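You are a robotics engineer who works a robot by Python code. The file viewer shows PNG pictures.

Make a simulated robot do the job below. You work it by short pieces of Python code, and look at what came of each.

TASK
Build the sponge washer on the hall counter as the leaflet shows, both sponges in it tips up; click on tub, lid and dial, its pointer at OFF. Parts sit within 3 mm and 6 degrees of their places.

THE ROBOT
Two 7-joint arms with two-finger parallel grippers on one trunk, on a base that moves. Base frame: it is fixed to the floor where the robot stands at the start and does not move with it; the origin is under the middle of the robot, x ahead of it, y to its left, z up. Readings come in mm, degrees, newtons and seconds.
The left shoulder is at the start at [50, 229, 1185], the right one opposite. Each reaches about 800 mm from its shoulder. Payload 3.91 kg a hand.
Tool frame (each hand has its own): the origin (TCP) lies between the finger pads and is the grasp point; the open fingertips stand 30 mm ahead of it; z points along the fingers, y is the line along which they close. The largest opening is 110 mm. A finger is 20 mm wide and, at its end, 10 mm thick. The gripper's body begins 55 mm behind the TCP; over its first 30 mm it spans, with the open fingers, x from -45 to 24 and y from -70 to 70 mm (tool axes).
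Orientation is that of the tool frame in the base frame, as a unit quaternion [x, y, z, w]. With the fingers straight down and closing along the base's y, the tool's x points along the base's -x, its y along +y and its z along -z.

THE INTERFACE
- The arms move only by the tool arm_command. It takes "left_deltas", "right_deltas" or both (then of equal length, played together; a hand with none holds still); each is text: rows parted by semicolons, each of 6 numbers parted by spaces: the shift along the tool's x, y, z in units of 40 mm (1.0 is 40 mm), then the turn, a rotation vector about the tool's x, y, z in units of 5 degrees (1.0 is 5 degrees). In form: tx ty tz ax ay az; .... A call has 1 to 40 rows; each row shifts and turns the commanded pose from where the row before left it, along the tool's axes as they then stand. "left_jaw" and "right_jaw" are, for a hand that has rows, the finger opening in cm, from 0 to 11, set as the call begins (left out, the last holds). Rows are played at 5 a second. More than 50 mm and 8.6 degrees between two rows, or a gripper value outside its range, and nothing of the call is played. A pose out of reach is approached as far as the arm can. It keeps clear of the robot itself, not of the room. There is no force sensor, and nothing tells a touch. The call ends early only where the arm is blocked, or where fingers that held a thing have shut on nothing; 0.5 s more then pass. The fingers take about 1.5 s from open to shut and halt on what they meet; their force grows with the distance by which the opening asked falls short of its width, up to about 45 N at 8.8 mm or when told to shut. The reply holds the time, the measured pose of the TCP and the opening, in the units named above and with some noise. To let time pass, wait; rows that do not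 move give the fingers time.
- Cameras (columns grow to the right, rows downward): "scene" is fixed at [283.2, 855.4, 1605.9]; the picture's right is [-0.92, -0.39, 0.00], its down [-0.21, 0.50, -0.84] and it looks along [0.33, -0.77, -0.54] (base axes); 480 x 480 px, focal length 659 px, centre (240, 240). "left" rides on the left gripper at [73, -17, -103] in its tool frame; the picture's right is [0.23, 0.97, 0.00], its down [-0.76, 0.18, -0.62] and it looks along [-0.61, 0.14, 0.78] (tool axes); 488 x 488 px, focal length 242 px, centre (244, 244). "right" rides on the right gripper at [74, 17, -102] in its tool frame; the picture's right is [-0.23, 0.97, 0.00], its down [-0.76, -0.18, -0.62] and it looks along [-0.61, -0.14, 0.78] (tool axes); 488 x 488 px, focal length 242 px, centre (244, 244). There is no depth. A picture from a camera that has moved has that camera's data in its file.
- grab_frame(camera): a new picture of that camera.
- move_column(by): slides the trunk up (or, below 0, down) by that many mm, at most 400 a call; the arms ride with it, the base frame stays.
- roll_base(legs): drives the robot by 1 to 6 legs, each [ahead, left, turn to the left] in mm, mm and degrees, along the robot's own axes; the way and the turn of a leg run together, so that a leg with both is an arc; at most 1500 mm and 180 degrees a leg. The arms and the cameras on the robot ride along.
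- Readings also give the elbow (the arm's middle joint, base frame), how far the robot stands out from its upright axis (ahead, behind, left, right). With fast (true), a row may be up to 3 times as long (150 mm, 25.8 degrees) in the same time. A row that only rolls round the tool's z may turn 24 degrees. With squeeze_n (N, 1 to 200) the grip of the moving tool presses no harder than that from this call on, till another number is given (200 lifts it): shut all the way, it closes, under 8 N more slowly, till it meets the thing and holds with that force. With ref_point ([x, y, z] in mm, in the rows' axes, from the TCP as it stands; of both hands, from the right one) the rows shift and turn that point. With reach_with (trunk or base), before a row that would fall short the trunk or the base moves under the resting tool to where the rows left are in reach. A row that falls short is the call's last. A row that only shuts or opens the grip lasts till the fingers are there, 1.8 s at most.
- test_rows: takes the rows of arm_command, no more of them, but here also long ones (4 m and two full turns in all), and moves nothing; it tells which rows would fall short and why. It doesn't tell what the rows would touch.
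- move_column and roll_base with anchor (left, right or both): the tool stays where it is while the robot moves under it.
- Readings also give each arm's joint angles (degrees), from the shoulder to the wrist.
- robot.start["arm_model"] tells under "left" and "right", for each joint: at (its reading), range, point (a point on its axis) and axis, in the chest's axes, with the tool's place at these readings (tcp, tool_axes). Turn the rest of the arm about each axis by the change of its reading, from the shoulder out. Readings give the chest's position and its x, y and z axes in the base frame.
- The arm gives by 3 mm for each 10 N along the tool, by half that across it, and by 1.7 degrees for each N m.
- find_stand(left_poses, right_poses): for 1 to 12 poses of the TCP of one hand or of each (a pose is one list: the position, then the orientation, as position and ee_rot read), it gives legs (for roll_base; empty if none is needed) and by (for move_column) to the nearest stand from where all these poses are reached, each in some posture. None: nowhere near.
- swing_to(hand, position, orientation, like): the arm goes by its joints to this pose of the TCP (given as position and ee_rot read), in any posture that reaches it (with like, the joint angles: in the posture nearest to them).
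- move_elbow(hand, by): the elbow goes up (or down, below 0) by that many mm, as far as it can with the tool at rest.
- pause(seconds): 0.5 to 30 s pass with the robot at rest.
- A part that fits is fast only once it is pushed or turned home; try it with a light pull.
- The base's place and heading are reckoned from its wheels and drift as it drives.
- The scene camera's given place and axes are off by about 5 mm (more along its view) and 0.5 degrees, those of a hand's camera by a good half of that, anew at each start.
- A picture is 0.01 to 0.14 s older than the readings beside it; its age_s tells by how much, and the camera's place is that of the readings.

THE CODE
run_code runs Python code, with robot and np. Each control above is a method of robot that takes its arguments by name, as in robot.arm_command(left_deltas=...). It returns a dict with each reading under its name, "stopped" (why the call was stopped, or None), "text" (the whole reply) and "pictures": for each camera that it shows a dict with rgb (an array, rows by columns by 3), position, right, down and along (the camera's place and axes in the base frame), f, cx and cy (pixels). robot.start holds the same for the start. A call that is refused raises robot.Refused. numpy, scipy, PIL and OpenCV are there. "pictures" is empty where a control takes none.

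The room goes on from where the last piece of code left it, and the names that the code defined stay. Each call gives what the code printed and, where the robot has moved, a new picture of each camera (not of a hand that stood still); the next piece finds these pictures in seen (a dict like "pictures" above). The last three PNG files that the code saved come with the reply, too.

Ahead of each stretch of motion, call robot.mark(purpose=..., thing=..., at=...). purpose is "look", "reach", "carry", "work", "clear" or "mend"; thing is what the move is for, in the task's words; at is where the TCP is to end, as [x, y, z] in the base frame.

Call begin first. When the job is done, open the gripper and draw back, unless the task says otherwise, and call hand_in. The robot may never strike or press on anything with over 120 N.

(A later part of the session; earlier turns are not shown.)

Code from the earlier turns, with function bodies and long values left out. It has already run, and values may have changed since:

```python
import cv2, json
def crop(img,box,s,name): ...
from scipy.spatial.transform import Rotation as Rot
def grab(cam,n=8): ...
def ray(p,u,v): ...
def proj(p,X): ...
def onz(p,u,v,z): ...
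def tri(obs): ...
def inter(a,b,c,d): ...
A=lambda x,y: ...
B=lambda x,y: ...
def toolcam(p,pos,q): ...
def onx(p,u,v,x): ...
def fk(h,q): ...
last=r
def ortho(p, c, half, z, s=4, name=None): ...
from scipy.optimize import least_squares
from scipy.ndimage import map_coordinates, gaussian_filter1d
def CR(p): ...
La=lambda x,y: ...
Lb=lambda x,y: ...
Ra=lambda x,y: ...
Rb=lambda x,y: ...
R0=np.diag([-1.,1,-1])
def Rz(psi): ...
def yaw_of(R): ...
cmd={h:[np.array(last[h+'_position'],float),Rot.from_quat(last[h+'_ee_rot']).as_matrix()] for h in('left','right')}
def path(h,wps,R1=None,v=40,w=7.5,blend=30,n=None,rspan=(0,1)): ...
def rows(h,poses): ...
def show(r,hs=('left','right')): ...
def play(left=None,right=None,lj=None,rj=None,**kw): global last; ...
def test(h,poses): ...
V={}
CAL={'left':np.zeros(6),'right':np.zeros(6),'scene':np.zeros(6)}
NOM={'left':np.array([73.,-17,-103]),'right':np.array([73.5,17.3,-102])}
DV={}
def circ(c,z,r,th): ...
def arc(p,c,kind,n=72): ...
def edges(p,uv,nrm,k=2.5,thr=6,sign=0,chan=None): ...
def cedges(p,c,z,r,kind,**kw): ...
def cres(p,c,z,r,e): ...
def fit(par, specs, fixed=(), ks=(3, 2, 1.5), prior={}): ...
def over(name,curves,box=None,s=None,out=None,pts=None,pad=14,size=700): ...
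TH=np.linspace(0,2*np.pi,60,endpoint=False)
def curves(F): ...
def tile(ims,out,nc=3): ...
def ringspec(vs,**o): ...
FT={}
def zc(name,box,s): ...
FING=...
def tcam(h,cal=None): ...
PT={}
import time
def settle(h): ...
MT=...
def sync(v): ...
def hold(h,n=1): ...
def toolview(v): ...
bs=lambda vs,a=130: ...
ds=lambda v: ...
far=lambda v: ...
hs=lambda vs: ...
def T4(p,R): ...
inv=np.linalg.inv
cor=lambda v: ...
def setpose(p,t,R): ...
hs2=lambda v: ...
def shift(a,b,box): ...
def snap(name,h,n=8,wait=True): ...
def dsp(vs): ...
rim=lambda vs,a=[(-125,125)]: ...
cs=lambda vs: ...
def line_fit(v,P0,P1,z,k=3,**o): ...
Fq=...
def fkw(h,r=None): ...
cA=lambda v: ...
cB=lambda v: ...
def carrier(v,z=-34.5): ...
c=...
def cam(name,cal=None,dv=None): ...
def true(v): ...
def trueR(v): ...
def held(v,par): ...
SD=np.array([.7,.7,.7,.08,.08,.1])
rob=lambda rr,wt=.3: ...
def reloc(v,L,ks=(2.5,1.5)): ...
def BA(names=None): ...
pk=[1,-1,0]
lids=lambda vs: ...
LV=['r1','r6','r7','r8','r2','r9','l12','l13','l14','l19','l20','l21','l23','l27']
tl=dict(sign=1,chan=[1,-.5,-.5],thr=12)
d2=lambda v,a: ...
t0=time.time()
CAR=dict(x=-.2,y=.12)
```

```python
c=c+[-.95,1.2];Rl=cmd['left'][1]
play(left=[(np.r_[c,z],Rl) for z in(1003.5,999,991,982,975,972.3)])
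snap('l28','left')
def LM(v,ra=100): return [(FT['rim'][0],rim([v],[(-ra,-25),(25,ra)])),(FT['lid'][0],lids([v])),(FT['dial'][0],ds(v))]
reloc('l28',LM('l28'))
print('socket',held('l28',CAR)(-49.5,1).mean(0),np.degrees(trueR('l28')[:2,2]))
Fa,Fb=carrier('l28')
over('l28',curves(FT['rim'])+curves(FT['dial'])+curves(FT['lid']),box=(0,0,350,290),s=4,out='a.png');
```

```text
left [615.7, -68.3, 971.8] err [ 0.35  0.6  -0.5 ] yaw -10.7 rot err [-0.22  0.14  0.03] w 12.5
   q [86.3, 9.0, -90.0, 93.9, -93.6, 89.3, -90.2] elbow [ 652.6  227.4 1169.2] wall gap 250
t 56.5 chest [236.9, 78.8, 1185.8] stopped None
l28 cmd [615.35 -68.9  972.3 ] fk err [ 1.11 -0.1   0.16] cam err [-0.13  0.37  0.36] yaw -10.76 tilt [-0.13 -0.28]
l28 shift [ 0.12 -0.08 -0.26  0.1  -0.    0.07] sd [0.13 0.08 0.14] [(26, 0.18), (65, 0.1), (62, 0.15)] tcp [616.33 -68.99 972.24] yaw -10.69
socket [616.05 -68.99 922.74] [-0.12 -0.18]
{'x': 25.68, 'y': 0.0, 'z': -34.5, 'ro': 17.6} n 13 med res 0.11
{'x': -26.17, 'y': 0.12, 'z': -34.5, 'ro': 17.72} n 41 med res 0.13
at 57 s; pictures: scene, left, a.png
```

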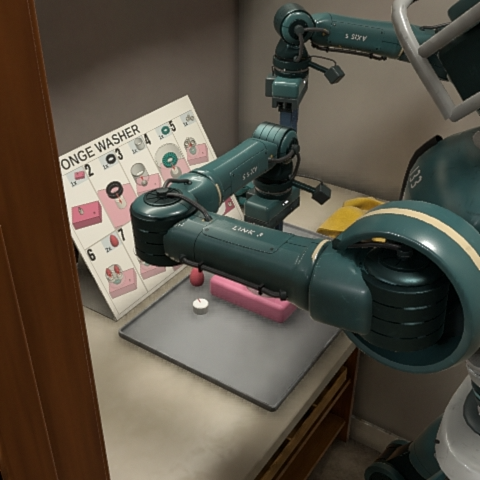

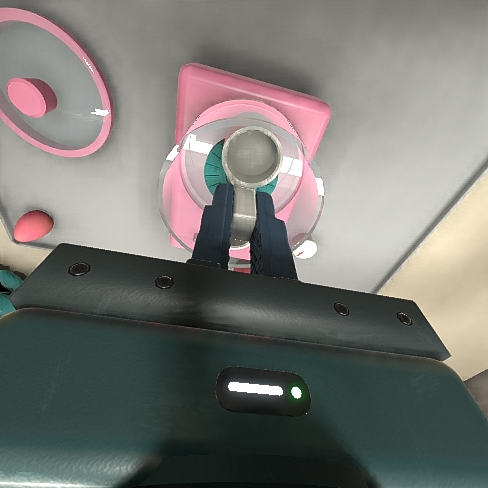

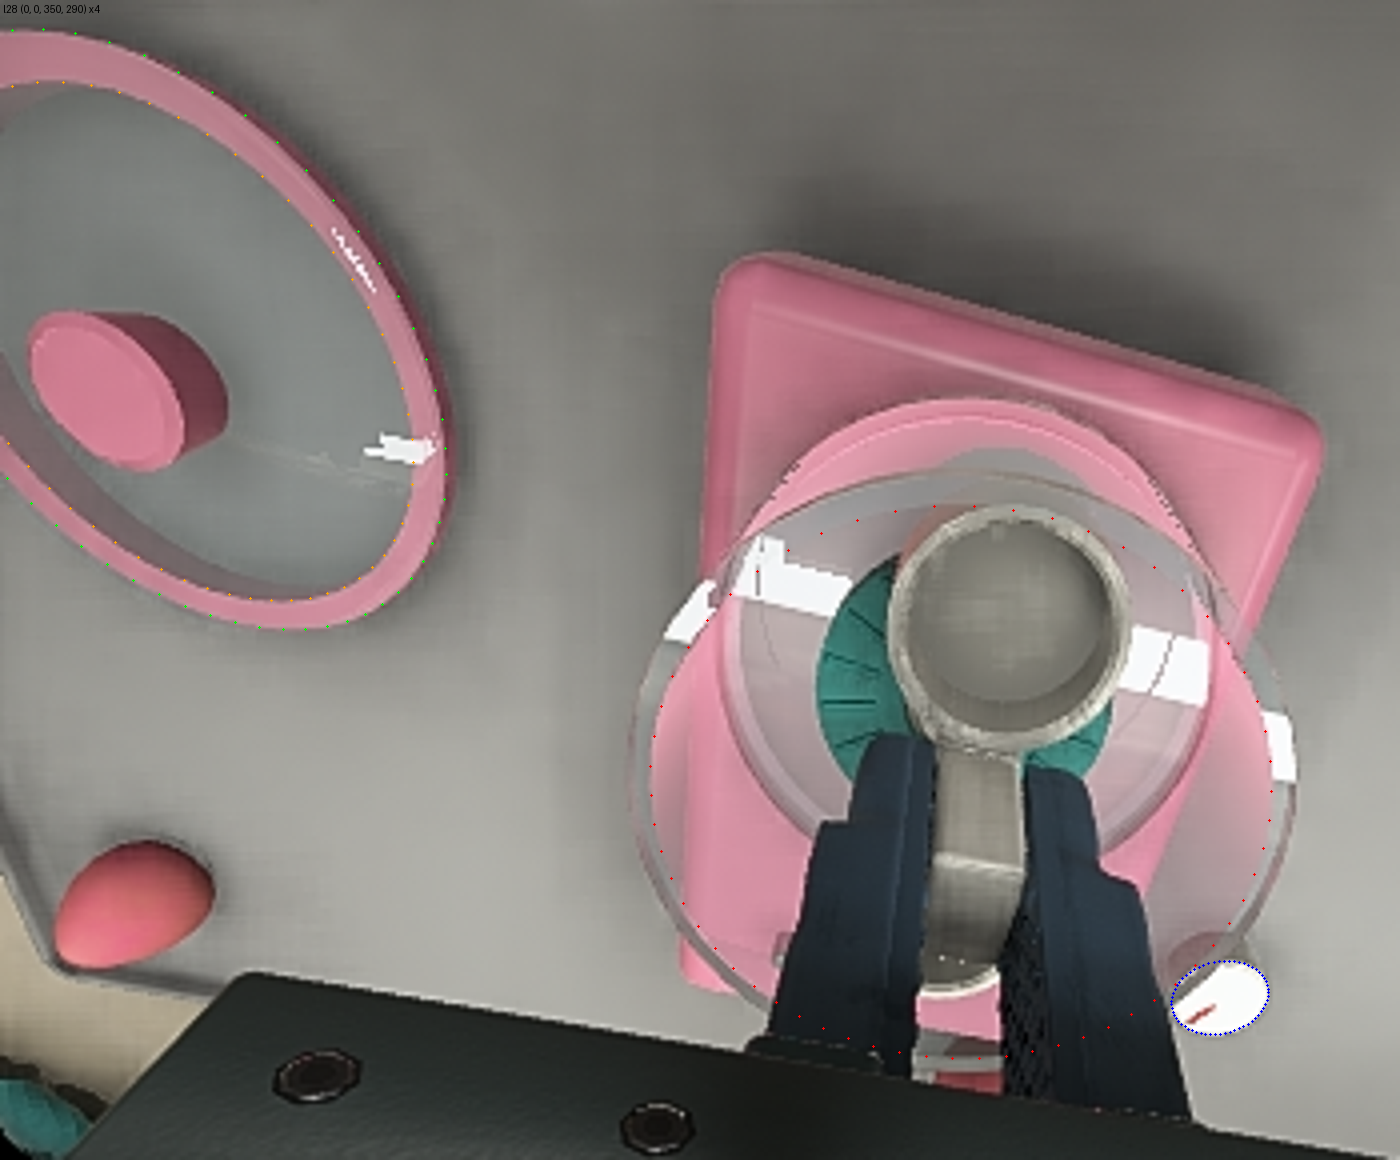

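```python
c=c+[.15,-1.0]
play(left=[(np.r_[c,z],Rl) for z in(971.5,970,968,965.5,963.5)])
snap('l29','left');t=reloc('l29',LM('l29'))
print('socket',held('l29',CAR)(-49.5,1).mean(0))
sh=shift('l28','l29',(228,125,278,185));print('slip',sh)
if t[2]<965.2 and np.abs(sh[0]).max()<.6:
    play(left=[(np.r_[c,z],Rl) for z in(961,957.5,954.5,952.5)])
    snap('l30','left');t=reloc('l30',LM('l30',85))
    print('socket',held('l30',CAR)(-49.5,1).mean(0))
    Fa,Fb=carrier('l30')
    tile([zc(v,(190,110,300,270),6) for v in('l28','l30')],'a.png')
```

```text
left [616.0, -70.2, 963.2] err [ 0.5 -0.3 -0.3] yaw -10.7 rot err [-0.14 -0.22  0.03] w 12.5
   q [85.6, 8.6, -90.9, 93.6, -94.6, 88.7, -90.0] elbow [ 650.1  225.6 1160.4] wall gap 252
t 57.8 chest [237.1, 79.0, 1185.7] stopped None
l29 cmd [615.5 -69.9 963.5] fk err [ 0.39  0.05 -0.43] cam err [-0.85  0.13  0.26] yaw -10.73 tilt [ 0.19 -0.09]
l29 shift [ 0.19 -0.62 -0.    0.07  0.    0.04] sd [0.12 0.09 0.14] [(28, 0.4), (59, 0.11), (62, 0.11)] tcp [615.83 -70.46 963.21] yaw -10.68
socket [615.82 -70.32 913.71]
slip (array([ 0.08, -0.12], dtype=float32), 0.921)
left [614.1, -70.0, 954.3] err [-1.4 -0.1  1.8] yaw -10.7 rot err [-0.14 -0.22  0.03] w 12.5
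   q [84.8, 8.5, -91.6, 93.3, -95.5, 87.9, -90.1] elbow [ 650.7  226.3 1159.3] wall gap 251
t 58.8 chest [236.8, 79.1, 1185.9] stopped None
l30 cmd [615.5 -69.9 952.5] fk err [ 0.73 -0.39  1.74] cam err [-0.54  0.42  2.64] yaw -10.69 tilt [ 0.23 -0.09]
l30 shift [-0.14 -0.25 -0.1   0.08  0.02  0.  ] sd [0.09 0.09 0.14] [(23, 0.51), (54, 0.12), (65, 0.13)] tcp [615.83 -70.38 954.31] yaw -10.69
socket [615.84 -70.24 904.81]
{'x': 25.59, 'y': 0.0, 'z': -34.5, 'ro': 17.6} n 11 med res 0.12
{'x': -26.12, 'y': 0.33, 'z': -34.5, 'ro': 17.91} n 30 med res 0.14
at 59 s; pictures: scene, left, a.png
```

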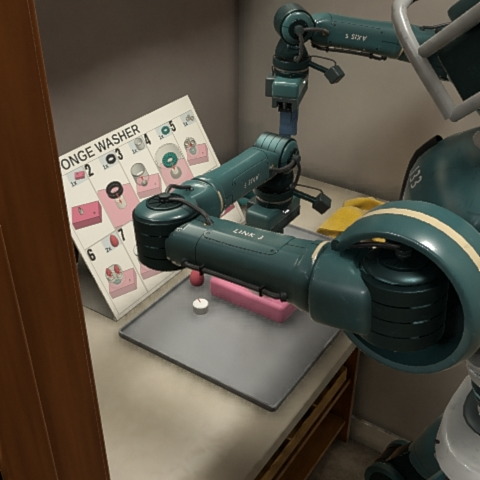

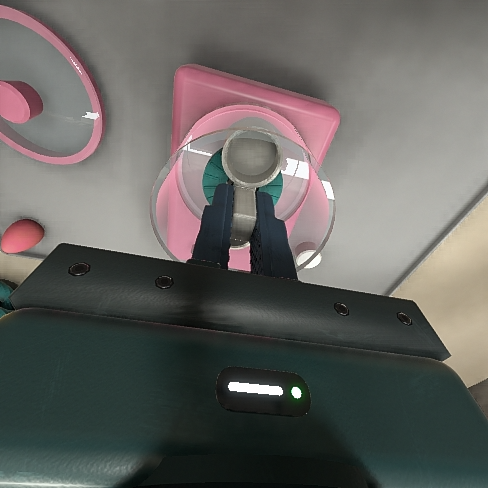

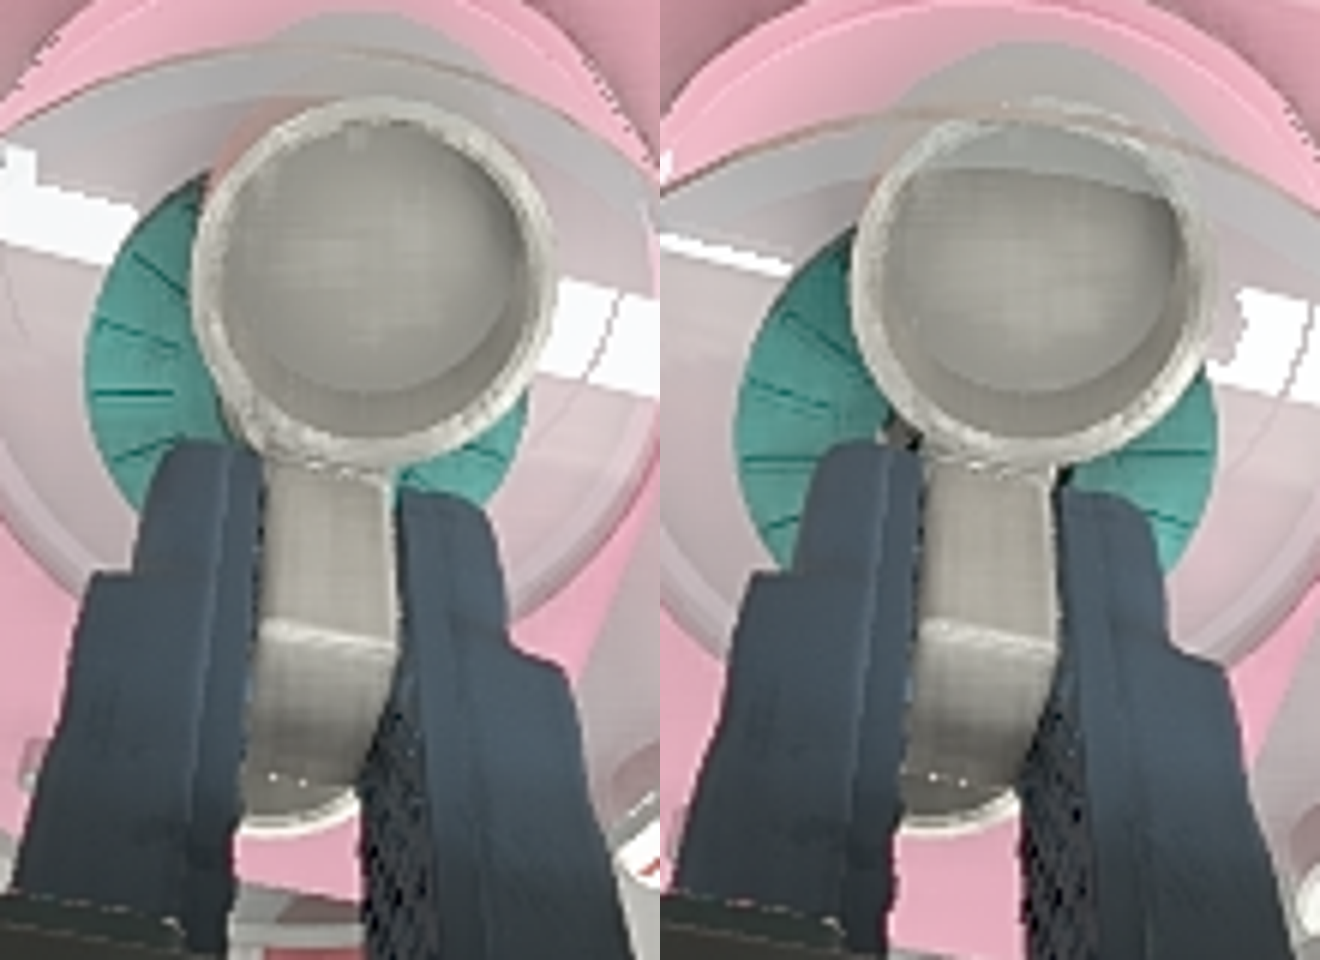

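```python
Fq2=fit(dict(x=616.2,y=-70,z=904.4,r=9.5),[(v,'z','r',[(-100,100)],dict(thr=1.5)) for v in['r8','l21','l23','l13','r6']],fixed=('x','y'),ks=(1.5,1))
def egg_edges(v,X):
    p=cam(v);uv=proj(p,X);img=p['rgb'];red=(img[...,0]-img[...,1])/(img.sum(2)/3+20)
    sc=241.8/((X-p['position'])@p['along'])
    m=(red>.22).astype(np.uint8);n,lab=cv2.connectedComponents(m);m=(lab==lab[int(uv[1]),int(uv[0])]).astype(np.uint8)
    cn=max(cv2.findContours(m,cv2.RETR_EXTERNAL,cv2.CHAIN_APPROX_NONE)[0],key=len)[:,0].astype(float)+.5
    cs_=gaussian_filter1d(cn,2,axis=0,mode='wrap');tg=np.roll(cs_,-1,0)-np.roll(cs_,1,0);nr=np.stack([tg[:,1],-tg[:,0]],1);nr/=np.linalg.norm(nr,axis=1)[:,None]
    nr*=np.sign(((cs_-cs_.mean(0))*nr).sum(1))[:,None]
    E,ok=edges(p,cs_,nr,k=2,thr=8,sign=-1,chan=[1,-1,0]);return E[ok]
def eggr(z,q): return q[2]*np.sqrt(np.clip(1-np.abs((z-q[3])/np.where(z>q[3],q[4],q[5]))**np.where(z>q[3],q[6],2),0,None))
def eggres(p,E,q,zb):
    D=np.array([ray(p,*e)[1] for e in E]);zz=zb+(q[3]+q[4]-1e-3-zb)*np.sin(np.linspace(0,np.pi/2,160))
    Pts=p['position'][None,None,:2]+D[:,None,:2]*((zz[None,:]-p['position'][2])/D[:,2:3])[...,None]
    return (np.linalg.norm(Pts-q[:2],axis=2)-eggr(zz,q)).min(1)*np.abs(D[:,2])
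def eggfit(vs,q0,free=range(7),zb=843):
    q0=np.array(q0,float);free=list(free);Es={v:egg_edges(v,np.r_[q0[:2],q0[3]+3]) for v in vs};C={v:cam(v) for v in vs}
    def f(x):
        q=q0.copy();q[free]=x;return np.concatenate([eggres(C[v],Es[v],q,zb+q[3]-q0[3] if 4 not in free else zb) for v in vs])
    o=least_squares(f,q0[free],loss='soft_l1',f_scale=.3);o=least_squares(f,o.x,loss='cauchy',f_scale=.3);q0[free]=o.x;print(q0,len(o.fun),np.median(abs(o.fun)));return q0
E1=eggfit(['l27','l28','l23','r6','r3','r2','r9'],[701,-291,13,857,24,16,2])
E2=eggfit(['l16','r2','r9'],[763,-60,*E1[2:]],free=[0,1,2,3])
eggc=lambda q,zb=843:[circ(q[:2],z,float(eggr(np.array(z),q)),TH[::2]) for z in np.arange(zb,q[3]+q[4],5)]
tile([over('l28',eggc(E1),size=450),over('r3',eggc(E1),size=450),over('l16',eggc(E2),size=450),over('r8',curves(Fq2),size=450),over('l21',curves(Fq2),size=450),zc('s0',(182,260,212,292),14)],'a.png')
```

```text
{'x': 616.2, 'y': -70.0, 'z': 903.97, 'r': 9.01} n 196 med res 0.17
[ 701.94 -295.29   14.    854.04   28.22   16.01    1.48] 633 0.14089011439632523
[763.66 -61.14  14.11 854.83  28.22  16.01   1.48] 310 0.13032526032659547
at 59 s; pictures: a.png
```

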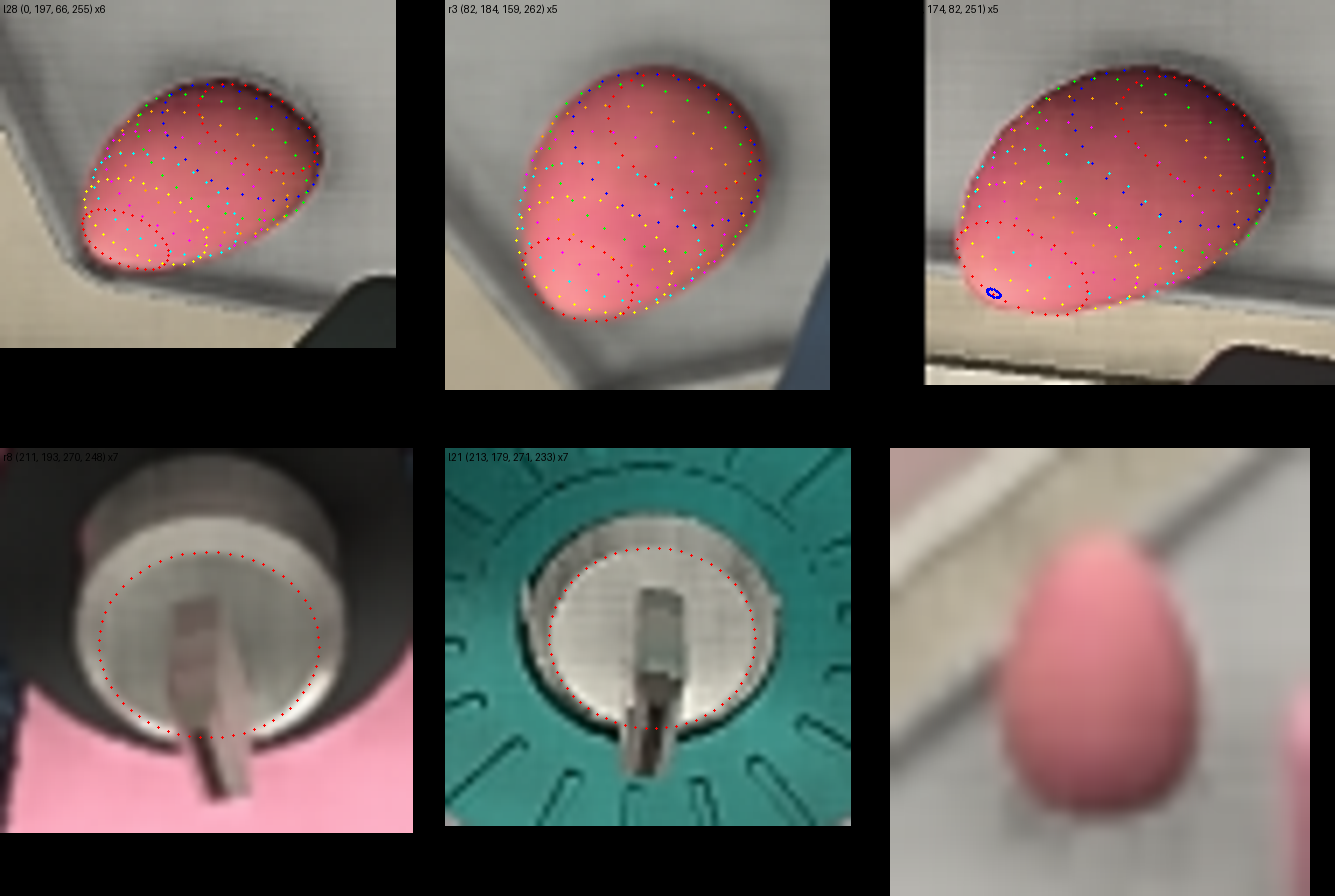

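```python
reloc('l22',LM('l22',75)[:2]+[(FT['boss'][0],bs(['l22'],160))])
print(true('l21'),true('l11'),true('l14'),shift('l11','l14',(215,130,275,150)))
sp=d2('l23',[(-180,-80),(80,180)])+d2('l27',[(-150,-80),(80,150)])+d2('r24',[(-180,-95),(95,180)])+d2('l28',[(-110,-80),(80,110)])+d2('l30',[(-105,-80),(80,105)])
F1=fit(dict(x=616.3,y=-70.2,zt=901.9,ro=28),sp,fixed=('ro',))
fit(dict(x=616.2,y=-70.0,zt=901.9,ro=28),sp,fixed=('ro','x','y'))
for v in['l21','l22','l23','r24']:fit(dict(x=616.2,y=-70.0,zt=901.9,ro=28),d2(v,[(-180,-95),(95,180)]),fixed=('ro','x','y'))
F2=fit(dict(x=616.2,y=-70,z=903,r=11.55),[(v,'z','r','all',dict(sign=-1,chan=[1,-.5,-.5],thr=8)) for v in['l22','l23','r24']])
tile([over(v,curves(F2)+curves(Fq2),size=500) for v in['l22','l23','r24']],'a.png')
```

```text
l22 shift [ 0.11 -0.48  0.6   0.03 -0.01 -0.01] sd [0.1  0.06 0.19] [(13, 0.57), (46, 0.1), (62, 0.22)] tcp [615.83 -70.63 929.25] yaw -15.19
[615.95 -70.43 929.07] [630.8   99.37 899.9 ] [616.28 -70.12 941.59] (array([1.03, 0.17], dtype=float32), 0.672)
{'x': 615.5, 'y': -70.1, 'zt': 902.2, 'ro': 28.0} n 111 med res 0.12
{'x': 616.2, 'y': -70.0, 'zt': 901.41, 'ro': 28.0} n 109 med res 0.25
{'x': 616.2, 'y': -70.0, 'zt': 901.89, 'ro': 28.0} n 35 med res 0.25
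{'x': 616.2, 'y': -70.0, 'zt': 901.68, 'ro': 28.0} n 35 med res 0.24
{'x': 616.2, 'y': -70.0, 'zt': 900.97, 'ro': 28.0} n 35 med res 0.25
{'x': 616.2, 'y': -70.0, 'zt': 902.29, 'ro': 28.0} n 35 med res 0.38
{'x': 615.63, 'y': -70.14, 'z': 903.26, 'r': 11.44} n 216 med res 0.12
at 59 s; pictures: a.png
```

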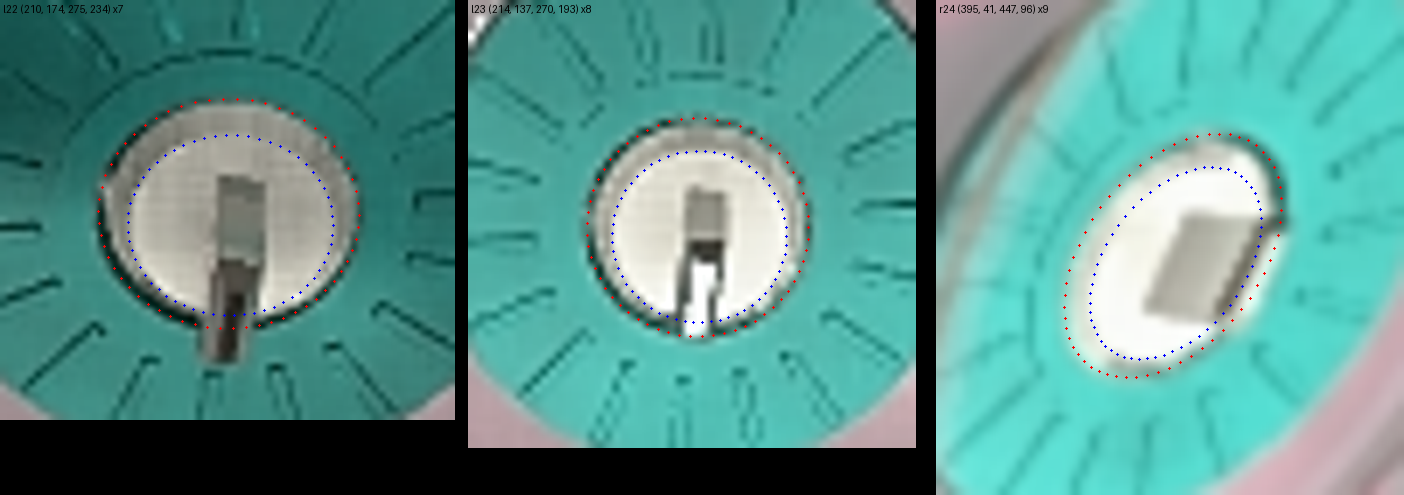

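```python
U=np.array([np.cos(np.radians(-10.7)),np.sin(np.radians(-10.7))])
robot.mark(purpose='clear',thing='sponge holder',at=[616,-70,1000])
play(left=hold('left'),lj=44)
snap('l31','left');reloc('l31',LM('l31',85)[:2])
g=E2[:2]-4*U
P_=path('left',[np.r_[c,1008],np.r_[g,1003],np.r_[g,925]],Rz(-10.7),v=32,blend=22)
print(test('left',P_),[p_.round().tolist() for p_,_ in P_])
robot.mark(purpose='reach',thing='first sponge',at=[*g,882])
play(left=P_)
snap('l32','left');snap('r32','right',wait=False)
reloc('l32',LM('l32')[2:]);reloc('r32',LM('r32')[1:2])
E2n=eggfit(['l32'],E2,free=[0,1])
b=FT['boss'][0];B0=np.array([b['x'],b['y']])
cups=[circ(B0+s*26*U,919.3,17.7,TH) for s in(-1,1)]
W_=np.array([-U[1],U[0]])
post=np.array([np.r_[B0+a*U+b_*W_,948] for a in(-8,8) for b_ in(-6.3,6.3)])
tile([over('l32',eggc(E2),size=600,pad=40),over('l31',cups+[post],size=700),over('r32',cups+[post],size=700)],'a.png')
```

```text
left [614.1, -70.7, 953.0] err [-1.4 -0.8  0.5] yaw -10.7 rot err [-0.14 -0.22  0.03] w 43.6
   q [84.6, 8.4, -91.8, 93.4, -95.7, 87.7, -89.9] elbow [ 651.2  227.4 1156.1] wall gap 250
t 59.6 chest [236.8, 78.8, 1185.7] stopped None
l31 cmd [615.5 -69.9 952.5] fk err [-0.7  -0.7  -0.62] cam err [-1.09 -0.98  0.42] yaw -10.73 tilt [ 0.2 -0.1]
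l31 shift [ 0.02 -0.38 -0.4   0.02 -0.   -0.01] sd [0.12 0.07 0.25] [(21, 0.21), (54, 0.12)] tcp [614.74 -71.03 951.69] yaw -10.74
every row is in reach [[615.0, -70.0, 959.0], [615.0, -70.0, 977.0], [624.0, -69.0, 1004.0], [654.0, -67.0, 1007.0], [684.0, -65.0, 1006.0], [714.0, -63.0, 1005.0], [745.0, -61.0, 1003.0], [760.0, -60.0, 980.0], [760.0, -60.0, 949.0], [760.0, -60.0, 931.0], [760.0, -60.0, 925.0]]
left [756.7, -60.4, 924.5] err [-3.03  0.   -0.5 ] yaw -10.7 rot err [0.01 0.11 0.03] w 43.6
   q [82.7, 6.6, -91.5, 62.7, -95.4, 84.5, -118.6] elbow [ 647.1  216.3 1145.1] wall gap 262
t 62.3 chest [236.9, 78.9, 1185.8] stopped None
l32 cmd [759.73 -60.4  925.  ] fk err [-1.07  0.8   0.42] cam err [-2.62  0.5   0.6 ] yaw -10.70 tilt [-0.02 -0.05]
r32 cmd [ 658.72 -262.37 1110.46] fk err [-0.59  0.19 -0.46] cam err [-1.77  0.53  0.23] yaw 7.77 tilt [ 0.18 -0.05]
l32 shift [-0.41 -0.28  0.76  0.02  0.01  0.01] sd [0.17 0.2  0.42] [(72, 0.12)] tcp [757.93 -59.95 926.22] yaw -10.69
r32 shift [ 0.22  0.13  0.79  0.01  0.   -0.01] sd [0.34 0.35 0.49] [(72, 0.14)] tcp [ 658.11 -261.98 1110.93] yaw 7.77
[763.78 -61.61  14.11 854.83  28.22  16.01   1.48] 113 0.10595854043733033
at 62 s; pictures: scene, left, a.png
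```

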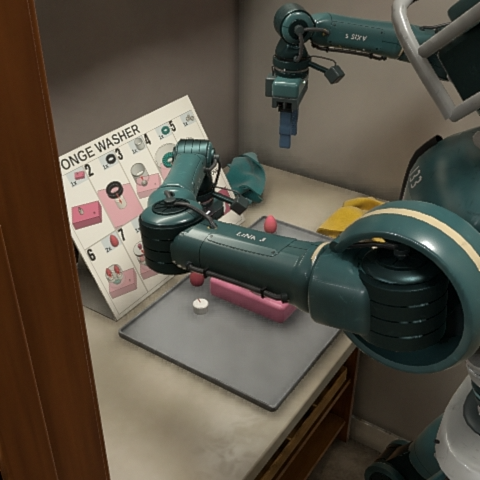

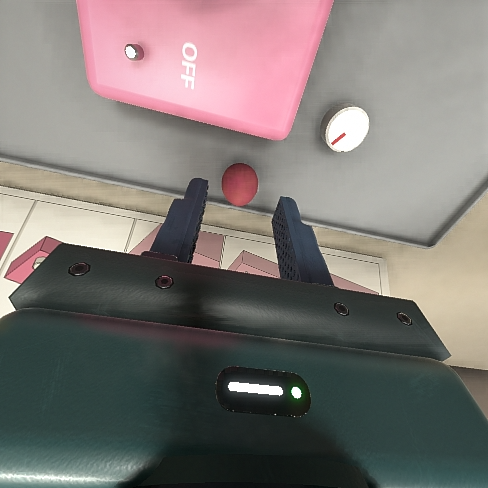

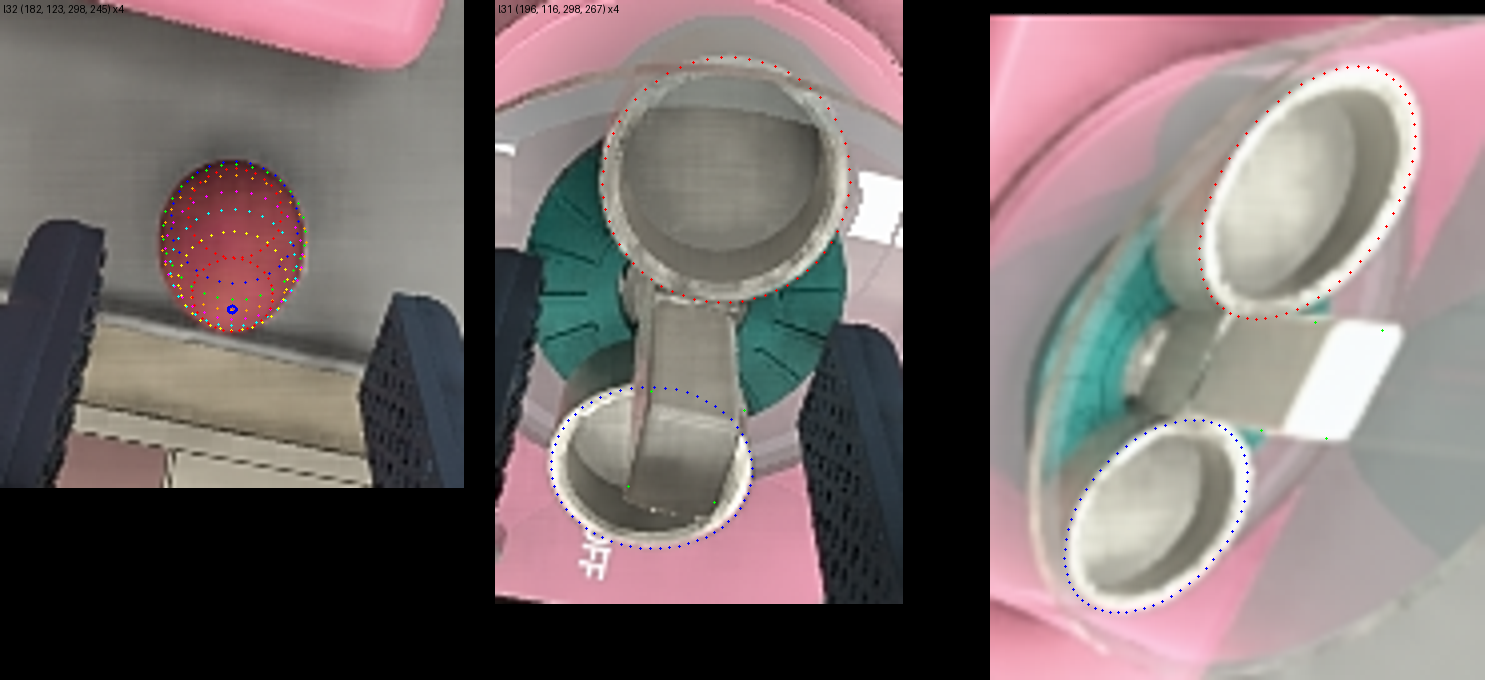

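```python
g=np.array([763.7,-61.5])-4*U
play(left=path('left',[np.r_[g+[.7,-.1],882]],v=14))
snap('l33','left');t=reloc('l33',LM('l33')[2:])
E2n=eggfit(['l33'],E2,free=[0,1])
o=E2n[:2]-t[:2];print('along',o@U,'across',o@W_)
if 2.5<o@U<6 and abs(o@W_)<1.2 and 880.5<t[2]<884:
    play(left=hold('left'),lj=0,squeeze_n=8)
    snap('l34','left')
    tv=toolview('l34')
    Et=eggfit([tv],[4,0,14.1,854.8-t[2],*E2[4:]],free=[0,1,3],zb=843.3-t[2])
    tile([over('l33',eggc(E2n),size=700,pad=30),over(tv,eggc(Et,843.3-t[2]),size=700,pad=30)],'a.png')
```

```text
left [759.3, -61.0, 881.3] err [-1.17 -0.14 -0.7 ] yaw -10.7 rot err [0.12 0.1  0.03] w 43.6
   q [78.8, 5.1, -93.4, 59.0, -97.4, 80.5, -120.2] elbow [ 638.5  211.  1125. ] wall gap 269
t 63.7 chest [236.8, 78.8, 1185.8] stopped None
l33 cmd [760.47 -60.86 882.  ] fk err [-0.55  0.54  0.11] cam err [-1.06 -0.06  0.53] yaw -10.70 tilt [-0.04  0.  ]
l33 shift [-0.62 -0.52  0.65  0.02  0.    0.02] sd [0.15 0.17 0.31] [(69, 0.12)] tcp [759.2  -60.96 882.85] yaw -10.68
[763.56 -61.6   14.11 854.83  28.22  16.01   1.48] 142 0.08235968598178424
along 4.412083476737238 across 0.17661290355143502
left [759.2, -61.1, 881.2] err [-1.27 -0.24 -0.8 ] yaw -10.7 rot err [0.12 0.1  0.03] w 27.4
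   q [78.8, 5.1, -93.4, 59.0, -97.4, 80.5, -120.2] elbow [ 638.5  211.  1125. ] wall gap 269
t 65.3 chest [236.8, 78.8, 1185.7] stopped None
l34 cmd [760.47 -60.86 882.  ] fk err [-0.55  0.54  0.06] cam err [-1.14 -0.16  0.35] yaw -10.71 tilt [-0.04  0.01]
[  4.32   0.22  14.1  -27.64  28.22  16.01   1.48] 126 0.07041476546368372
at 65 s; pictures: scene, left, a.png
```

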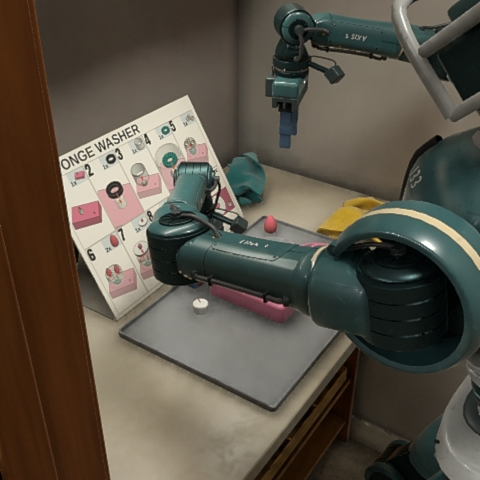

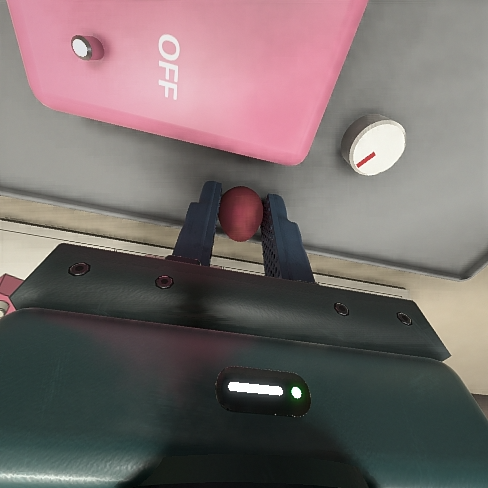

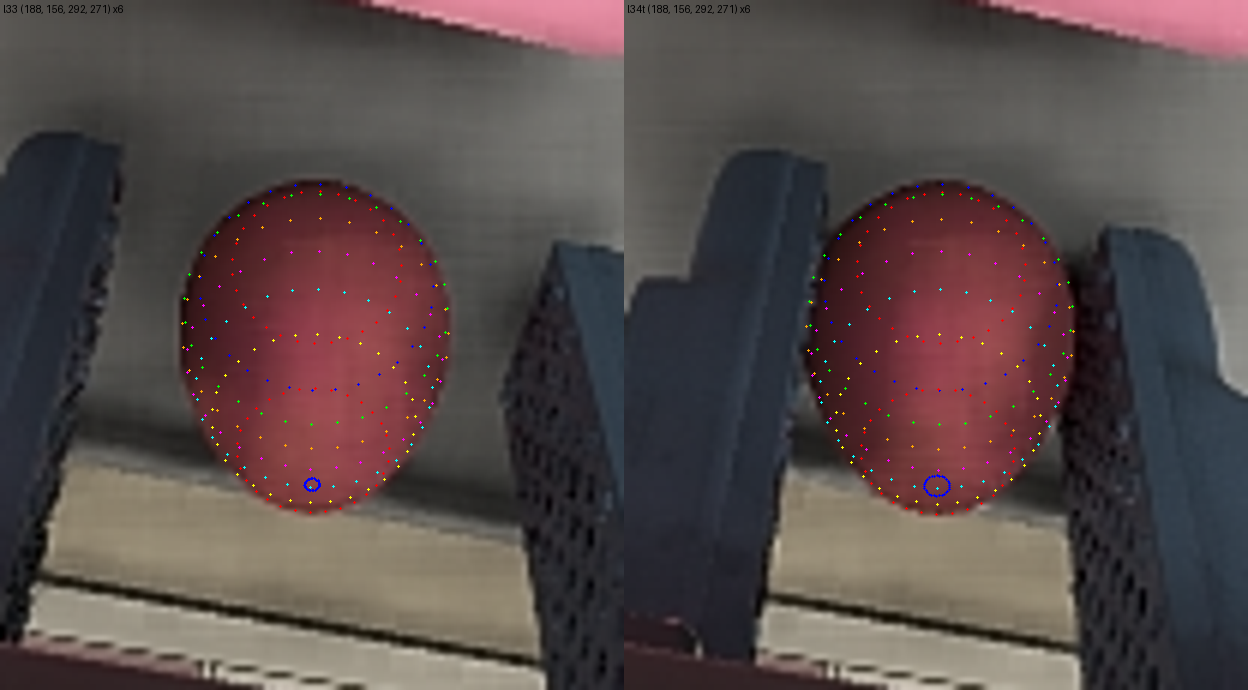

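```python
cupF=B0+26*U;cupN=B0-26*U
c=cupF-4.3*U-.2*W_
robot.mark(purpose='carry',thing='first sponge',at=[*c,951])
play(left=path('left',[np.r_[cmd['left'][0][:2],1008],np.r_[c,1010],np.r_[c,988]],v=28,blend=40))
snap('l35','left');t=reloc('l35',LM('l35'))
tv=toolview('l35')
print('in hand',shift('l34','l35',(226,192,256,236)))
print('want',c,'have',t)
over('l35',[x-[0,0,0] for x in cups]+curves(FT['rim'])+[true('l35')+x@(trueR('l35')@R0).T for x in eggc(Et,-39.3)],size=1100,out='a.png');
```

```text
left [635.5, -74.4, 987.7] err [-1.96 -0.17 -0.3 ] yaw -10.7 rot err [0.12 0.1  0.03] w 27.4
   q [88.0, 8.1, -89.0, 89.2, -92.0, 90.7, -94.0] elbow [ 651.6  225.3 1175.1] wall gap 252
t 68.0 chest [236.9, 78.8, 1185.7] stopped None
l35 cmd [637.46 -74.23 988.  ] fk err [-0.82 -0.18 -0.17] cam err [-3.16  0.37  0.91] yaw -10.73 tilt [-0.03  0.02]
l35 shift [ 0.53 -0.7  -0.44  0.09 -0.01  0.  ] sd [0.12 0.09 0.14] [(28, 0.29), (57, 0.09), (72, 0.24)] tcp [636.7  -74.99 987.6 ] yaw -10.72
in hand (array([-0.25, -7.13], dtype=float32), 0.931)
want [637.46 -74.23] have [636.7  -74.99 987.6 ]
at 68 s; pictures: scene, left, a.png
```

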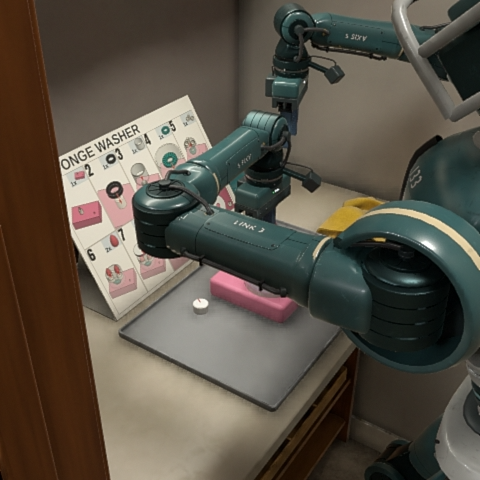

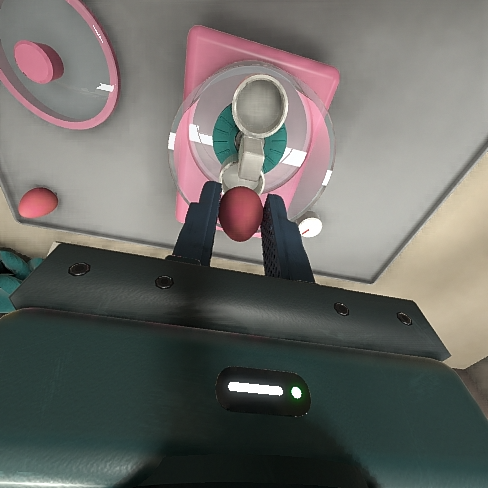

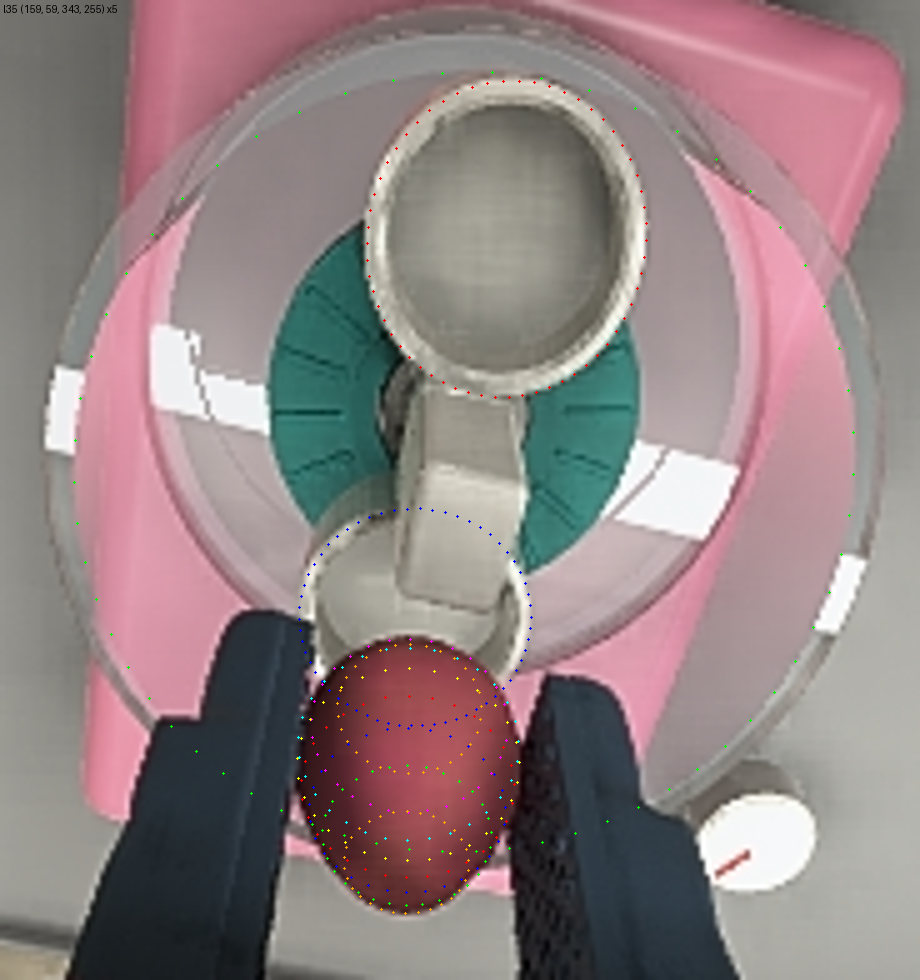

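```python
Fn=fit(dict(x=cupN[0],y=cupN[1],z=919.3,ro=17.7),[(v,'z','ro','all',dict(sign=-1)) for v in['l35','r32']])
c=c+[.4,.6];Rl=cmd['left'][1]
play(left=[(np.r_[c,z],Rl) for z in(985,978,970,963,958,954,951.3)])
snap('l36','left');t=reloc('l36',LM('l36',85)+[(Fn[0],[('l36','z','ro',[(-120,120)],dict(sign=-1))])])
print('sponge',held('l36',dict(x=4.3,y=.2))(-39.3,1).mean(0),'cup',cupF)
over('l36',cups+curves(FT['rim'])+[true('l36')+x@(trueR('l36')@R0).T for x in eggc(Et,-39.3)],size=1200,out='a.png');
```

```text
{'x': 590.27, 'y': -65.53, 'z': 920.98, 'ro': 17.67} n 146 med res 0.19
left [638.2, -73.1, 951.9] err [0.34 0.53 0.6 ] yaw -10.7 rot err [0.   0.   0.03] w 27.4
   q [84.8, 8.2, -91.6, 88.7, -95.2, 87.4, -94.4] elbow [ 649.3  225.8 1159.3] wall gap 252
t 69.7 chest [236.7, 79.0, 1185.9] stopped None
l36 cmd [637.86 -73.63 951.3 ] fk err [ 0.04 -0.25  0.95] cam err [-1.74  0.48  0.52] yaw -10.67 tilt [ 0.03 -0.08]
l36 shift [ 0.32  0.1   0.17  0.07 -0.12  0.04] sd [0.06 0.05 0.11] [(20, 0.69), (39, 0.03), (69, 0.14), (48, 0.11)] tcp [637.87 -73.62 952.33] yaw -10.63
sponge [642.23 -74.22 913.05] cup [641.72 -74.83]
at 70 s; pictures: scene, left, a.png
```

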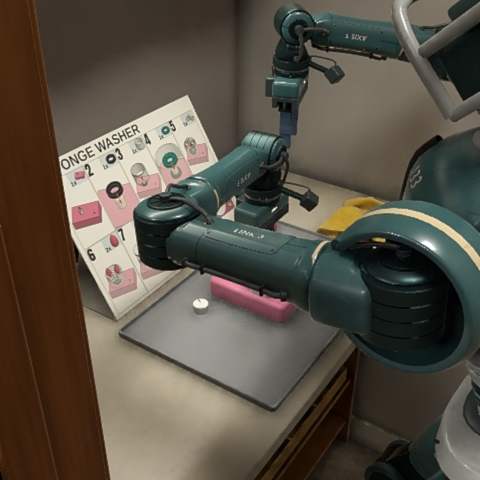

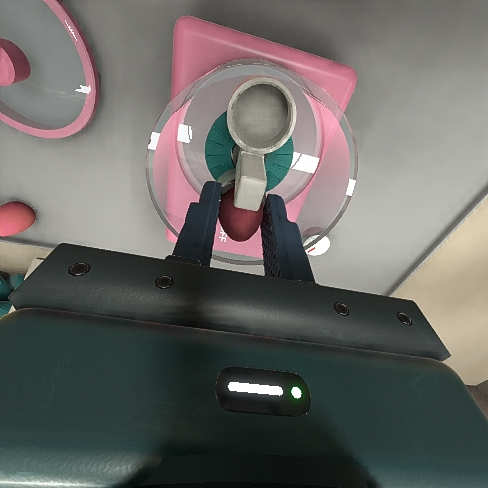

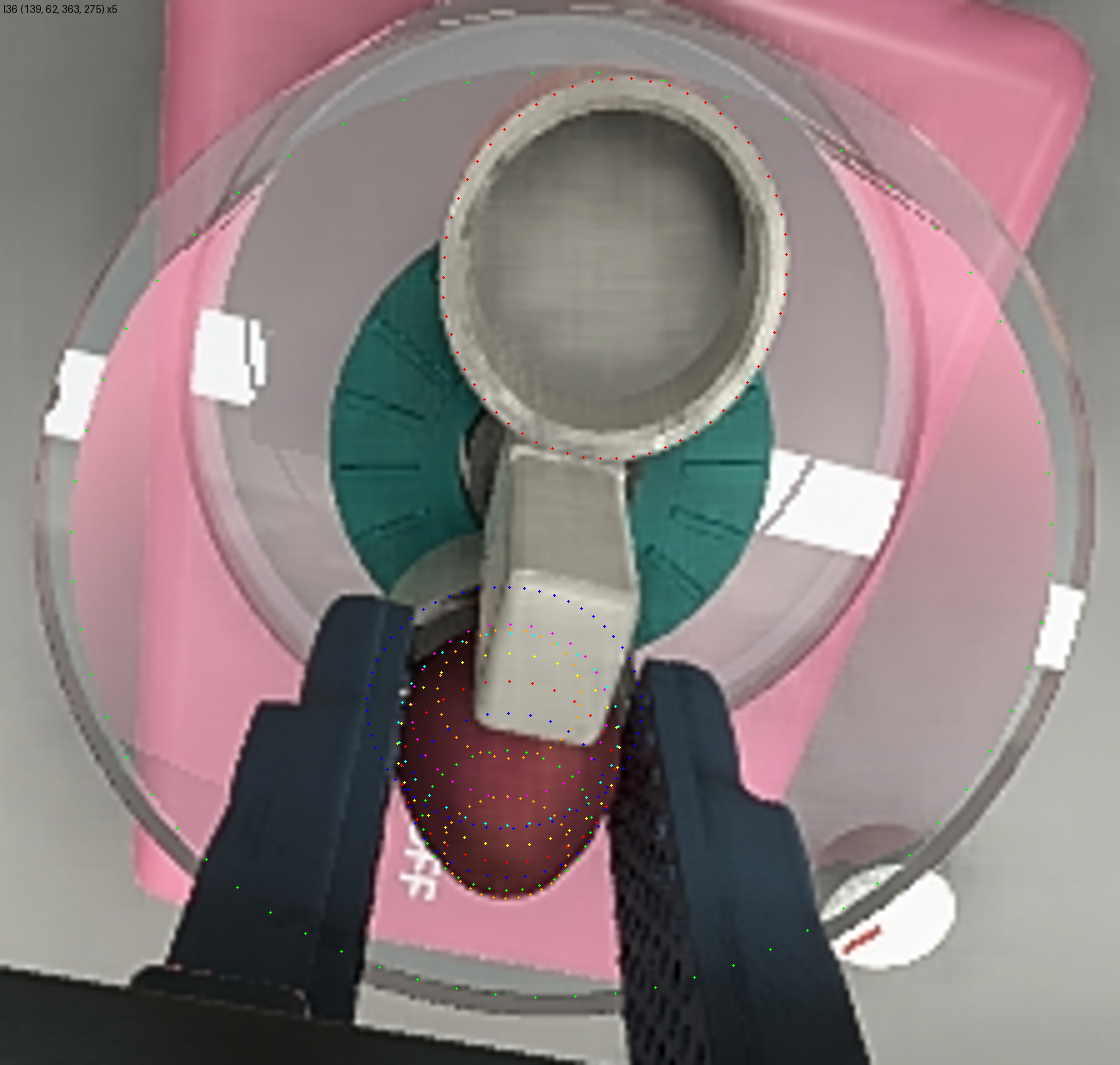

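```python
c=c+[-.6,-.7]
play(left=[(np.r_[c,951.5],Rl)])
robot.mark(purpose='clear',thing='first sponge',at=[*c,1000])
play(left=hold('left'),lj=31.5)
snap('l37','left');t=reloc('l37',LM('l37',85)+[(Fn[0],[('l37','z','ro',[(-120,120)],dict(sign=-1))])])
Eq=np.r_[cupF,14.1,907.5+11.5,E2[4:]]
over('l37',cups+eggc(Eq,907.5),size=1000,out='a.png',pad=25);
```

```text
left [638.1, -73.1, 951.9] err [0.84 1.23 0.4 ] yaw -10.7 rot err [ 0.09 -0.24  0.03] w 27.4
   q [84.8, 8.2, -91.7, 88.7, -95.2, 87.5, -94.4] elbow [ 650.5  226.2 1154.5] wall gap 252
t 70.0 chest [236.8, 79.0, 1185.8] stopped None
left [636.5, -74.5, 952.1] err [-0.76 -0.17  0.6 ] yaw -10.7 rot err [ 0.08 -0.35  0.03] w 31.4
   q [84.9, 8.1, -91.7, 88.9, -95.3, 87.5, -94.1] elbow [ 650.5  226.2 1154.5] wall gap 252
t 70.6 chest [236.8, 79.0, 1185.7] stopped None
l37 cmd [637.26 -74.33 951.5 ] fk err [-0.32  0.44  0.88] cam err [-0.67  0.82 -0.41] yaw -10.72 tilt [0.29 0.03]
l37 shift [-0.19 -0.55 -0.08  0.03 -0.06  0.1 ] sd [0.05 0.05 0.12] [(23, 0.58), (41, 0.1), (53, 0.16), (48, 0.11)] tcp [636.68 -74.36 952.04] yaw -10.62
at 71 s; pictures: scene, left, a.png
```

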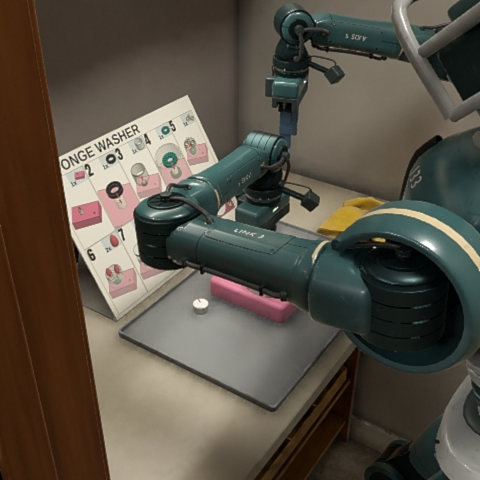

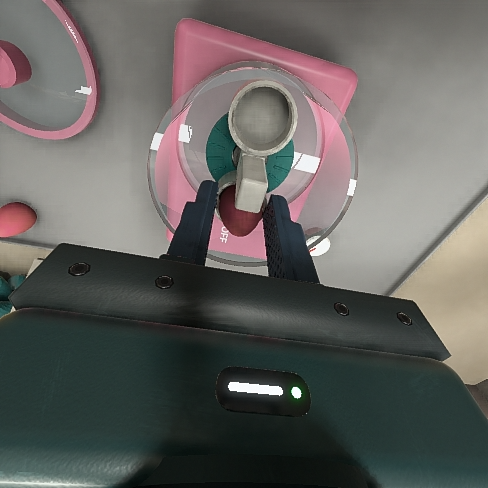

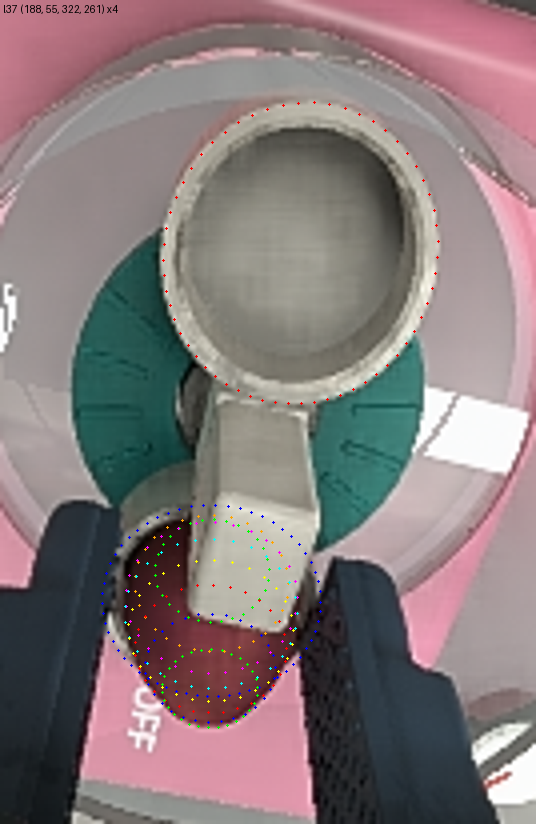

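```python
def pointer(v,c,z):
    im=ortho(cam(v),c,13.3,z,s=10).astype(float);g=(np.arange(im.shape[0])+.5)/10-13.3
    X=-g[:,None]+0*g[None,:];Y=-g[None,:]+0*g[:,None]
    w=np.clip(im[...,0]-im[...,1]-25,0,None)*(np.hypot(X,Y)<13.3);m=np.array([(w*X).sum(),(w*Y).sum()])/w.sum()
    Cv=np.cov(np.stack([X.ravel(),Y.ravel()]),aweights=w.ravel());e=np.linalg.eigh(Cv)[1][:,1];e*=np.sign(e@m)
    print(v,'pointer centroid %.1f axis %.1f'%(np.degrees(np.arctan2(m[1],m[0])),np.degrees(np.arctan2(e[1],e[0]))),m)
dl=FT['dial'][0]
for v in['l16','l17','l32','l33','r2','r6']:pointer(v,(dl['x'],dl['y']),dl['zt']+.3)
play(left=path('left',[np.r_[c,998]],v=20))
g=E1[:2]+4*U
robot.mark(purpose='reach',thing='second sponge',at=[*g,882])
PL=path('left',[[735,110,998],[735,110,945]],Rz(14),n=10,blend=50)
PR=path('right',[np.r_[g,980],np.r_[g,925]],Rz(-10.7),n=10,blend=40)
print(test('left',PL),test('right',PR))
play(left=PL,right=PR,lj=44,rj=44)
snap('r38','right');snap('s38','scene',wait=False)
t=reloc('r38',LM('r38')[1:2])
E1n=eggfit(['r38'],E1,free=[0,1])
tile([over('r38',eggc(E1),size=600,pad=40),zc('s38',(225,205,325,285),7)],'a.png')
```

```text
l16 pointer centroid -46.0 axis -44.2 [ 5.51 -5.7 ]
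l17 pointer centroid -46.3 axis -44.4 [ 5.78 -6.05]
l32 pointer centroid -38.4 axis -44.3 [ 5.37 -4.26]
l33 pointer centroid -36.5 axis -44.2 [ 5.52 -4.08]
r2 pointer centroid -35.3 axis -43.7 [ 5.56 -3.93]
r6 pointer centroid -36.6 axis -44.4 [ 6.17 -4.58]
left [638.1, -74.6, 999.4] err [ 0.84 -0.27  1.4 ] yaw -10.7 rot err [-0.02 -0.23  0.03] w 31.4
   q [89.0, 8.2, -88.3, 89.3, -91.1, 91.5, -94.0] elbow [ 654.3  225.5 1179. ] wall gap 252
t 71.9 chest [236.9, 78.9, 1185.7] stopped None
every row is in reach every row is in reach
left [734.5, 111.1, 945.3] err [-0.5  1.1  0.3] yaw 13.9 rot err [-0.   -0.   -0.11] w 44.5
   q [83.0, 39.4, -89.8, 98.5, -96.1, 86.6, -91.3] elbow [ 640.1  394.1 1155. ] wall gap 89
right [704.3, -296.0, 924.2] err [-1.57  0.04 -0.8 ] yaw -10.4 rot err [-0.1   0.12  0.26] w 43.6
   q [84.3, 37.6, -93.9, 75.4, -92.7, 81.9, -146.8] elbow [ 424.9 -392.1 1158.5] wall gap 81
t 74.4 chest [236.8, 78.8, 1185.8] stopped None
r38 cmd [ 705.87 -296.04  925.  ] fk err [-0.14 -0.4  -0.59] cam err [-0.11 -0.76  0.11] yaw -10.58 tilt [-0.09 -0.15]
r38 shift [0. 0. 0. 0. 0. 0.] sd [0.7 0.7 0.7] [] tcp [ 705.73 -296.51  924.55] yaw -10.58
[ 701.82 -296.13   14.    854.04   28.22   16.01    1.48] 115 0.08423106070792617
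at 74 s; pictures: scene, right, left, a.png
```

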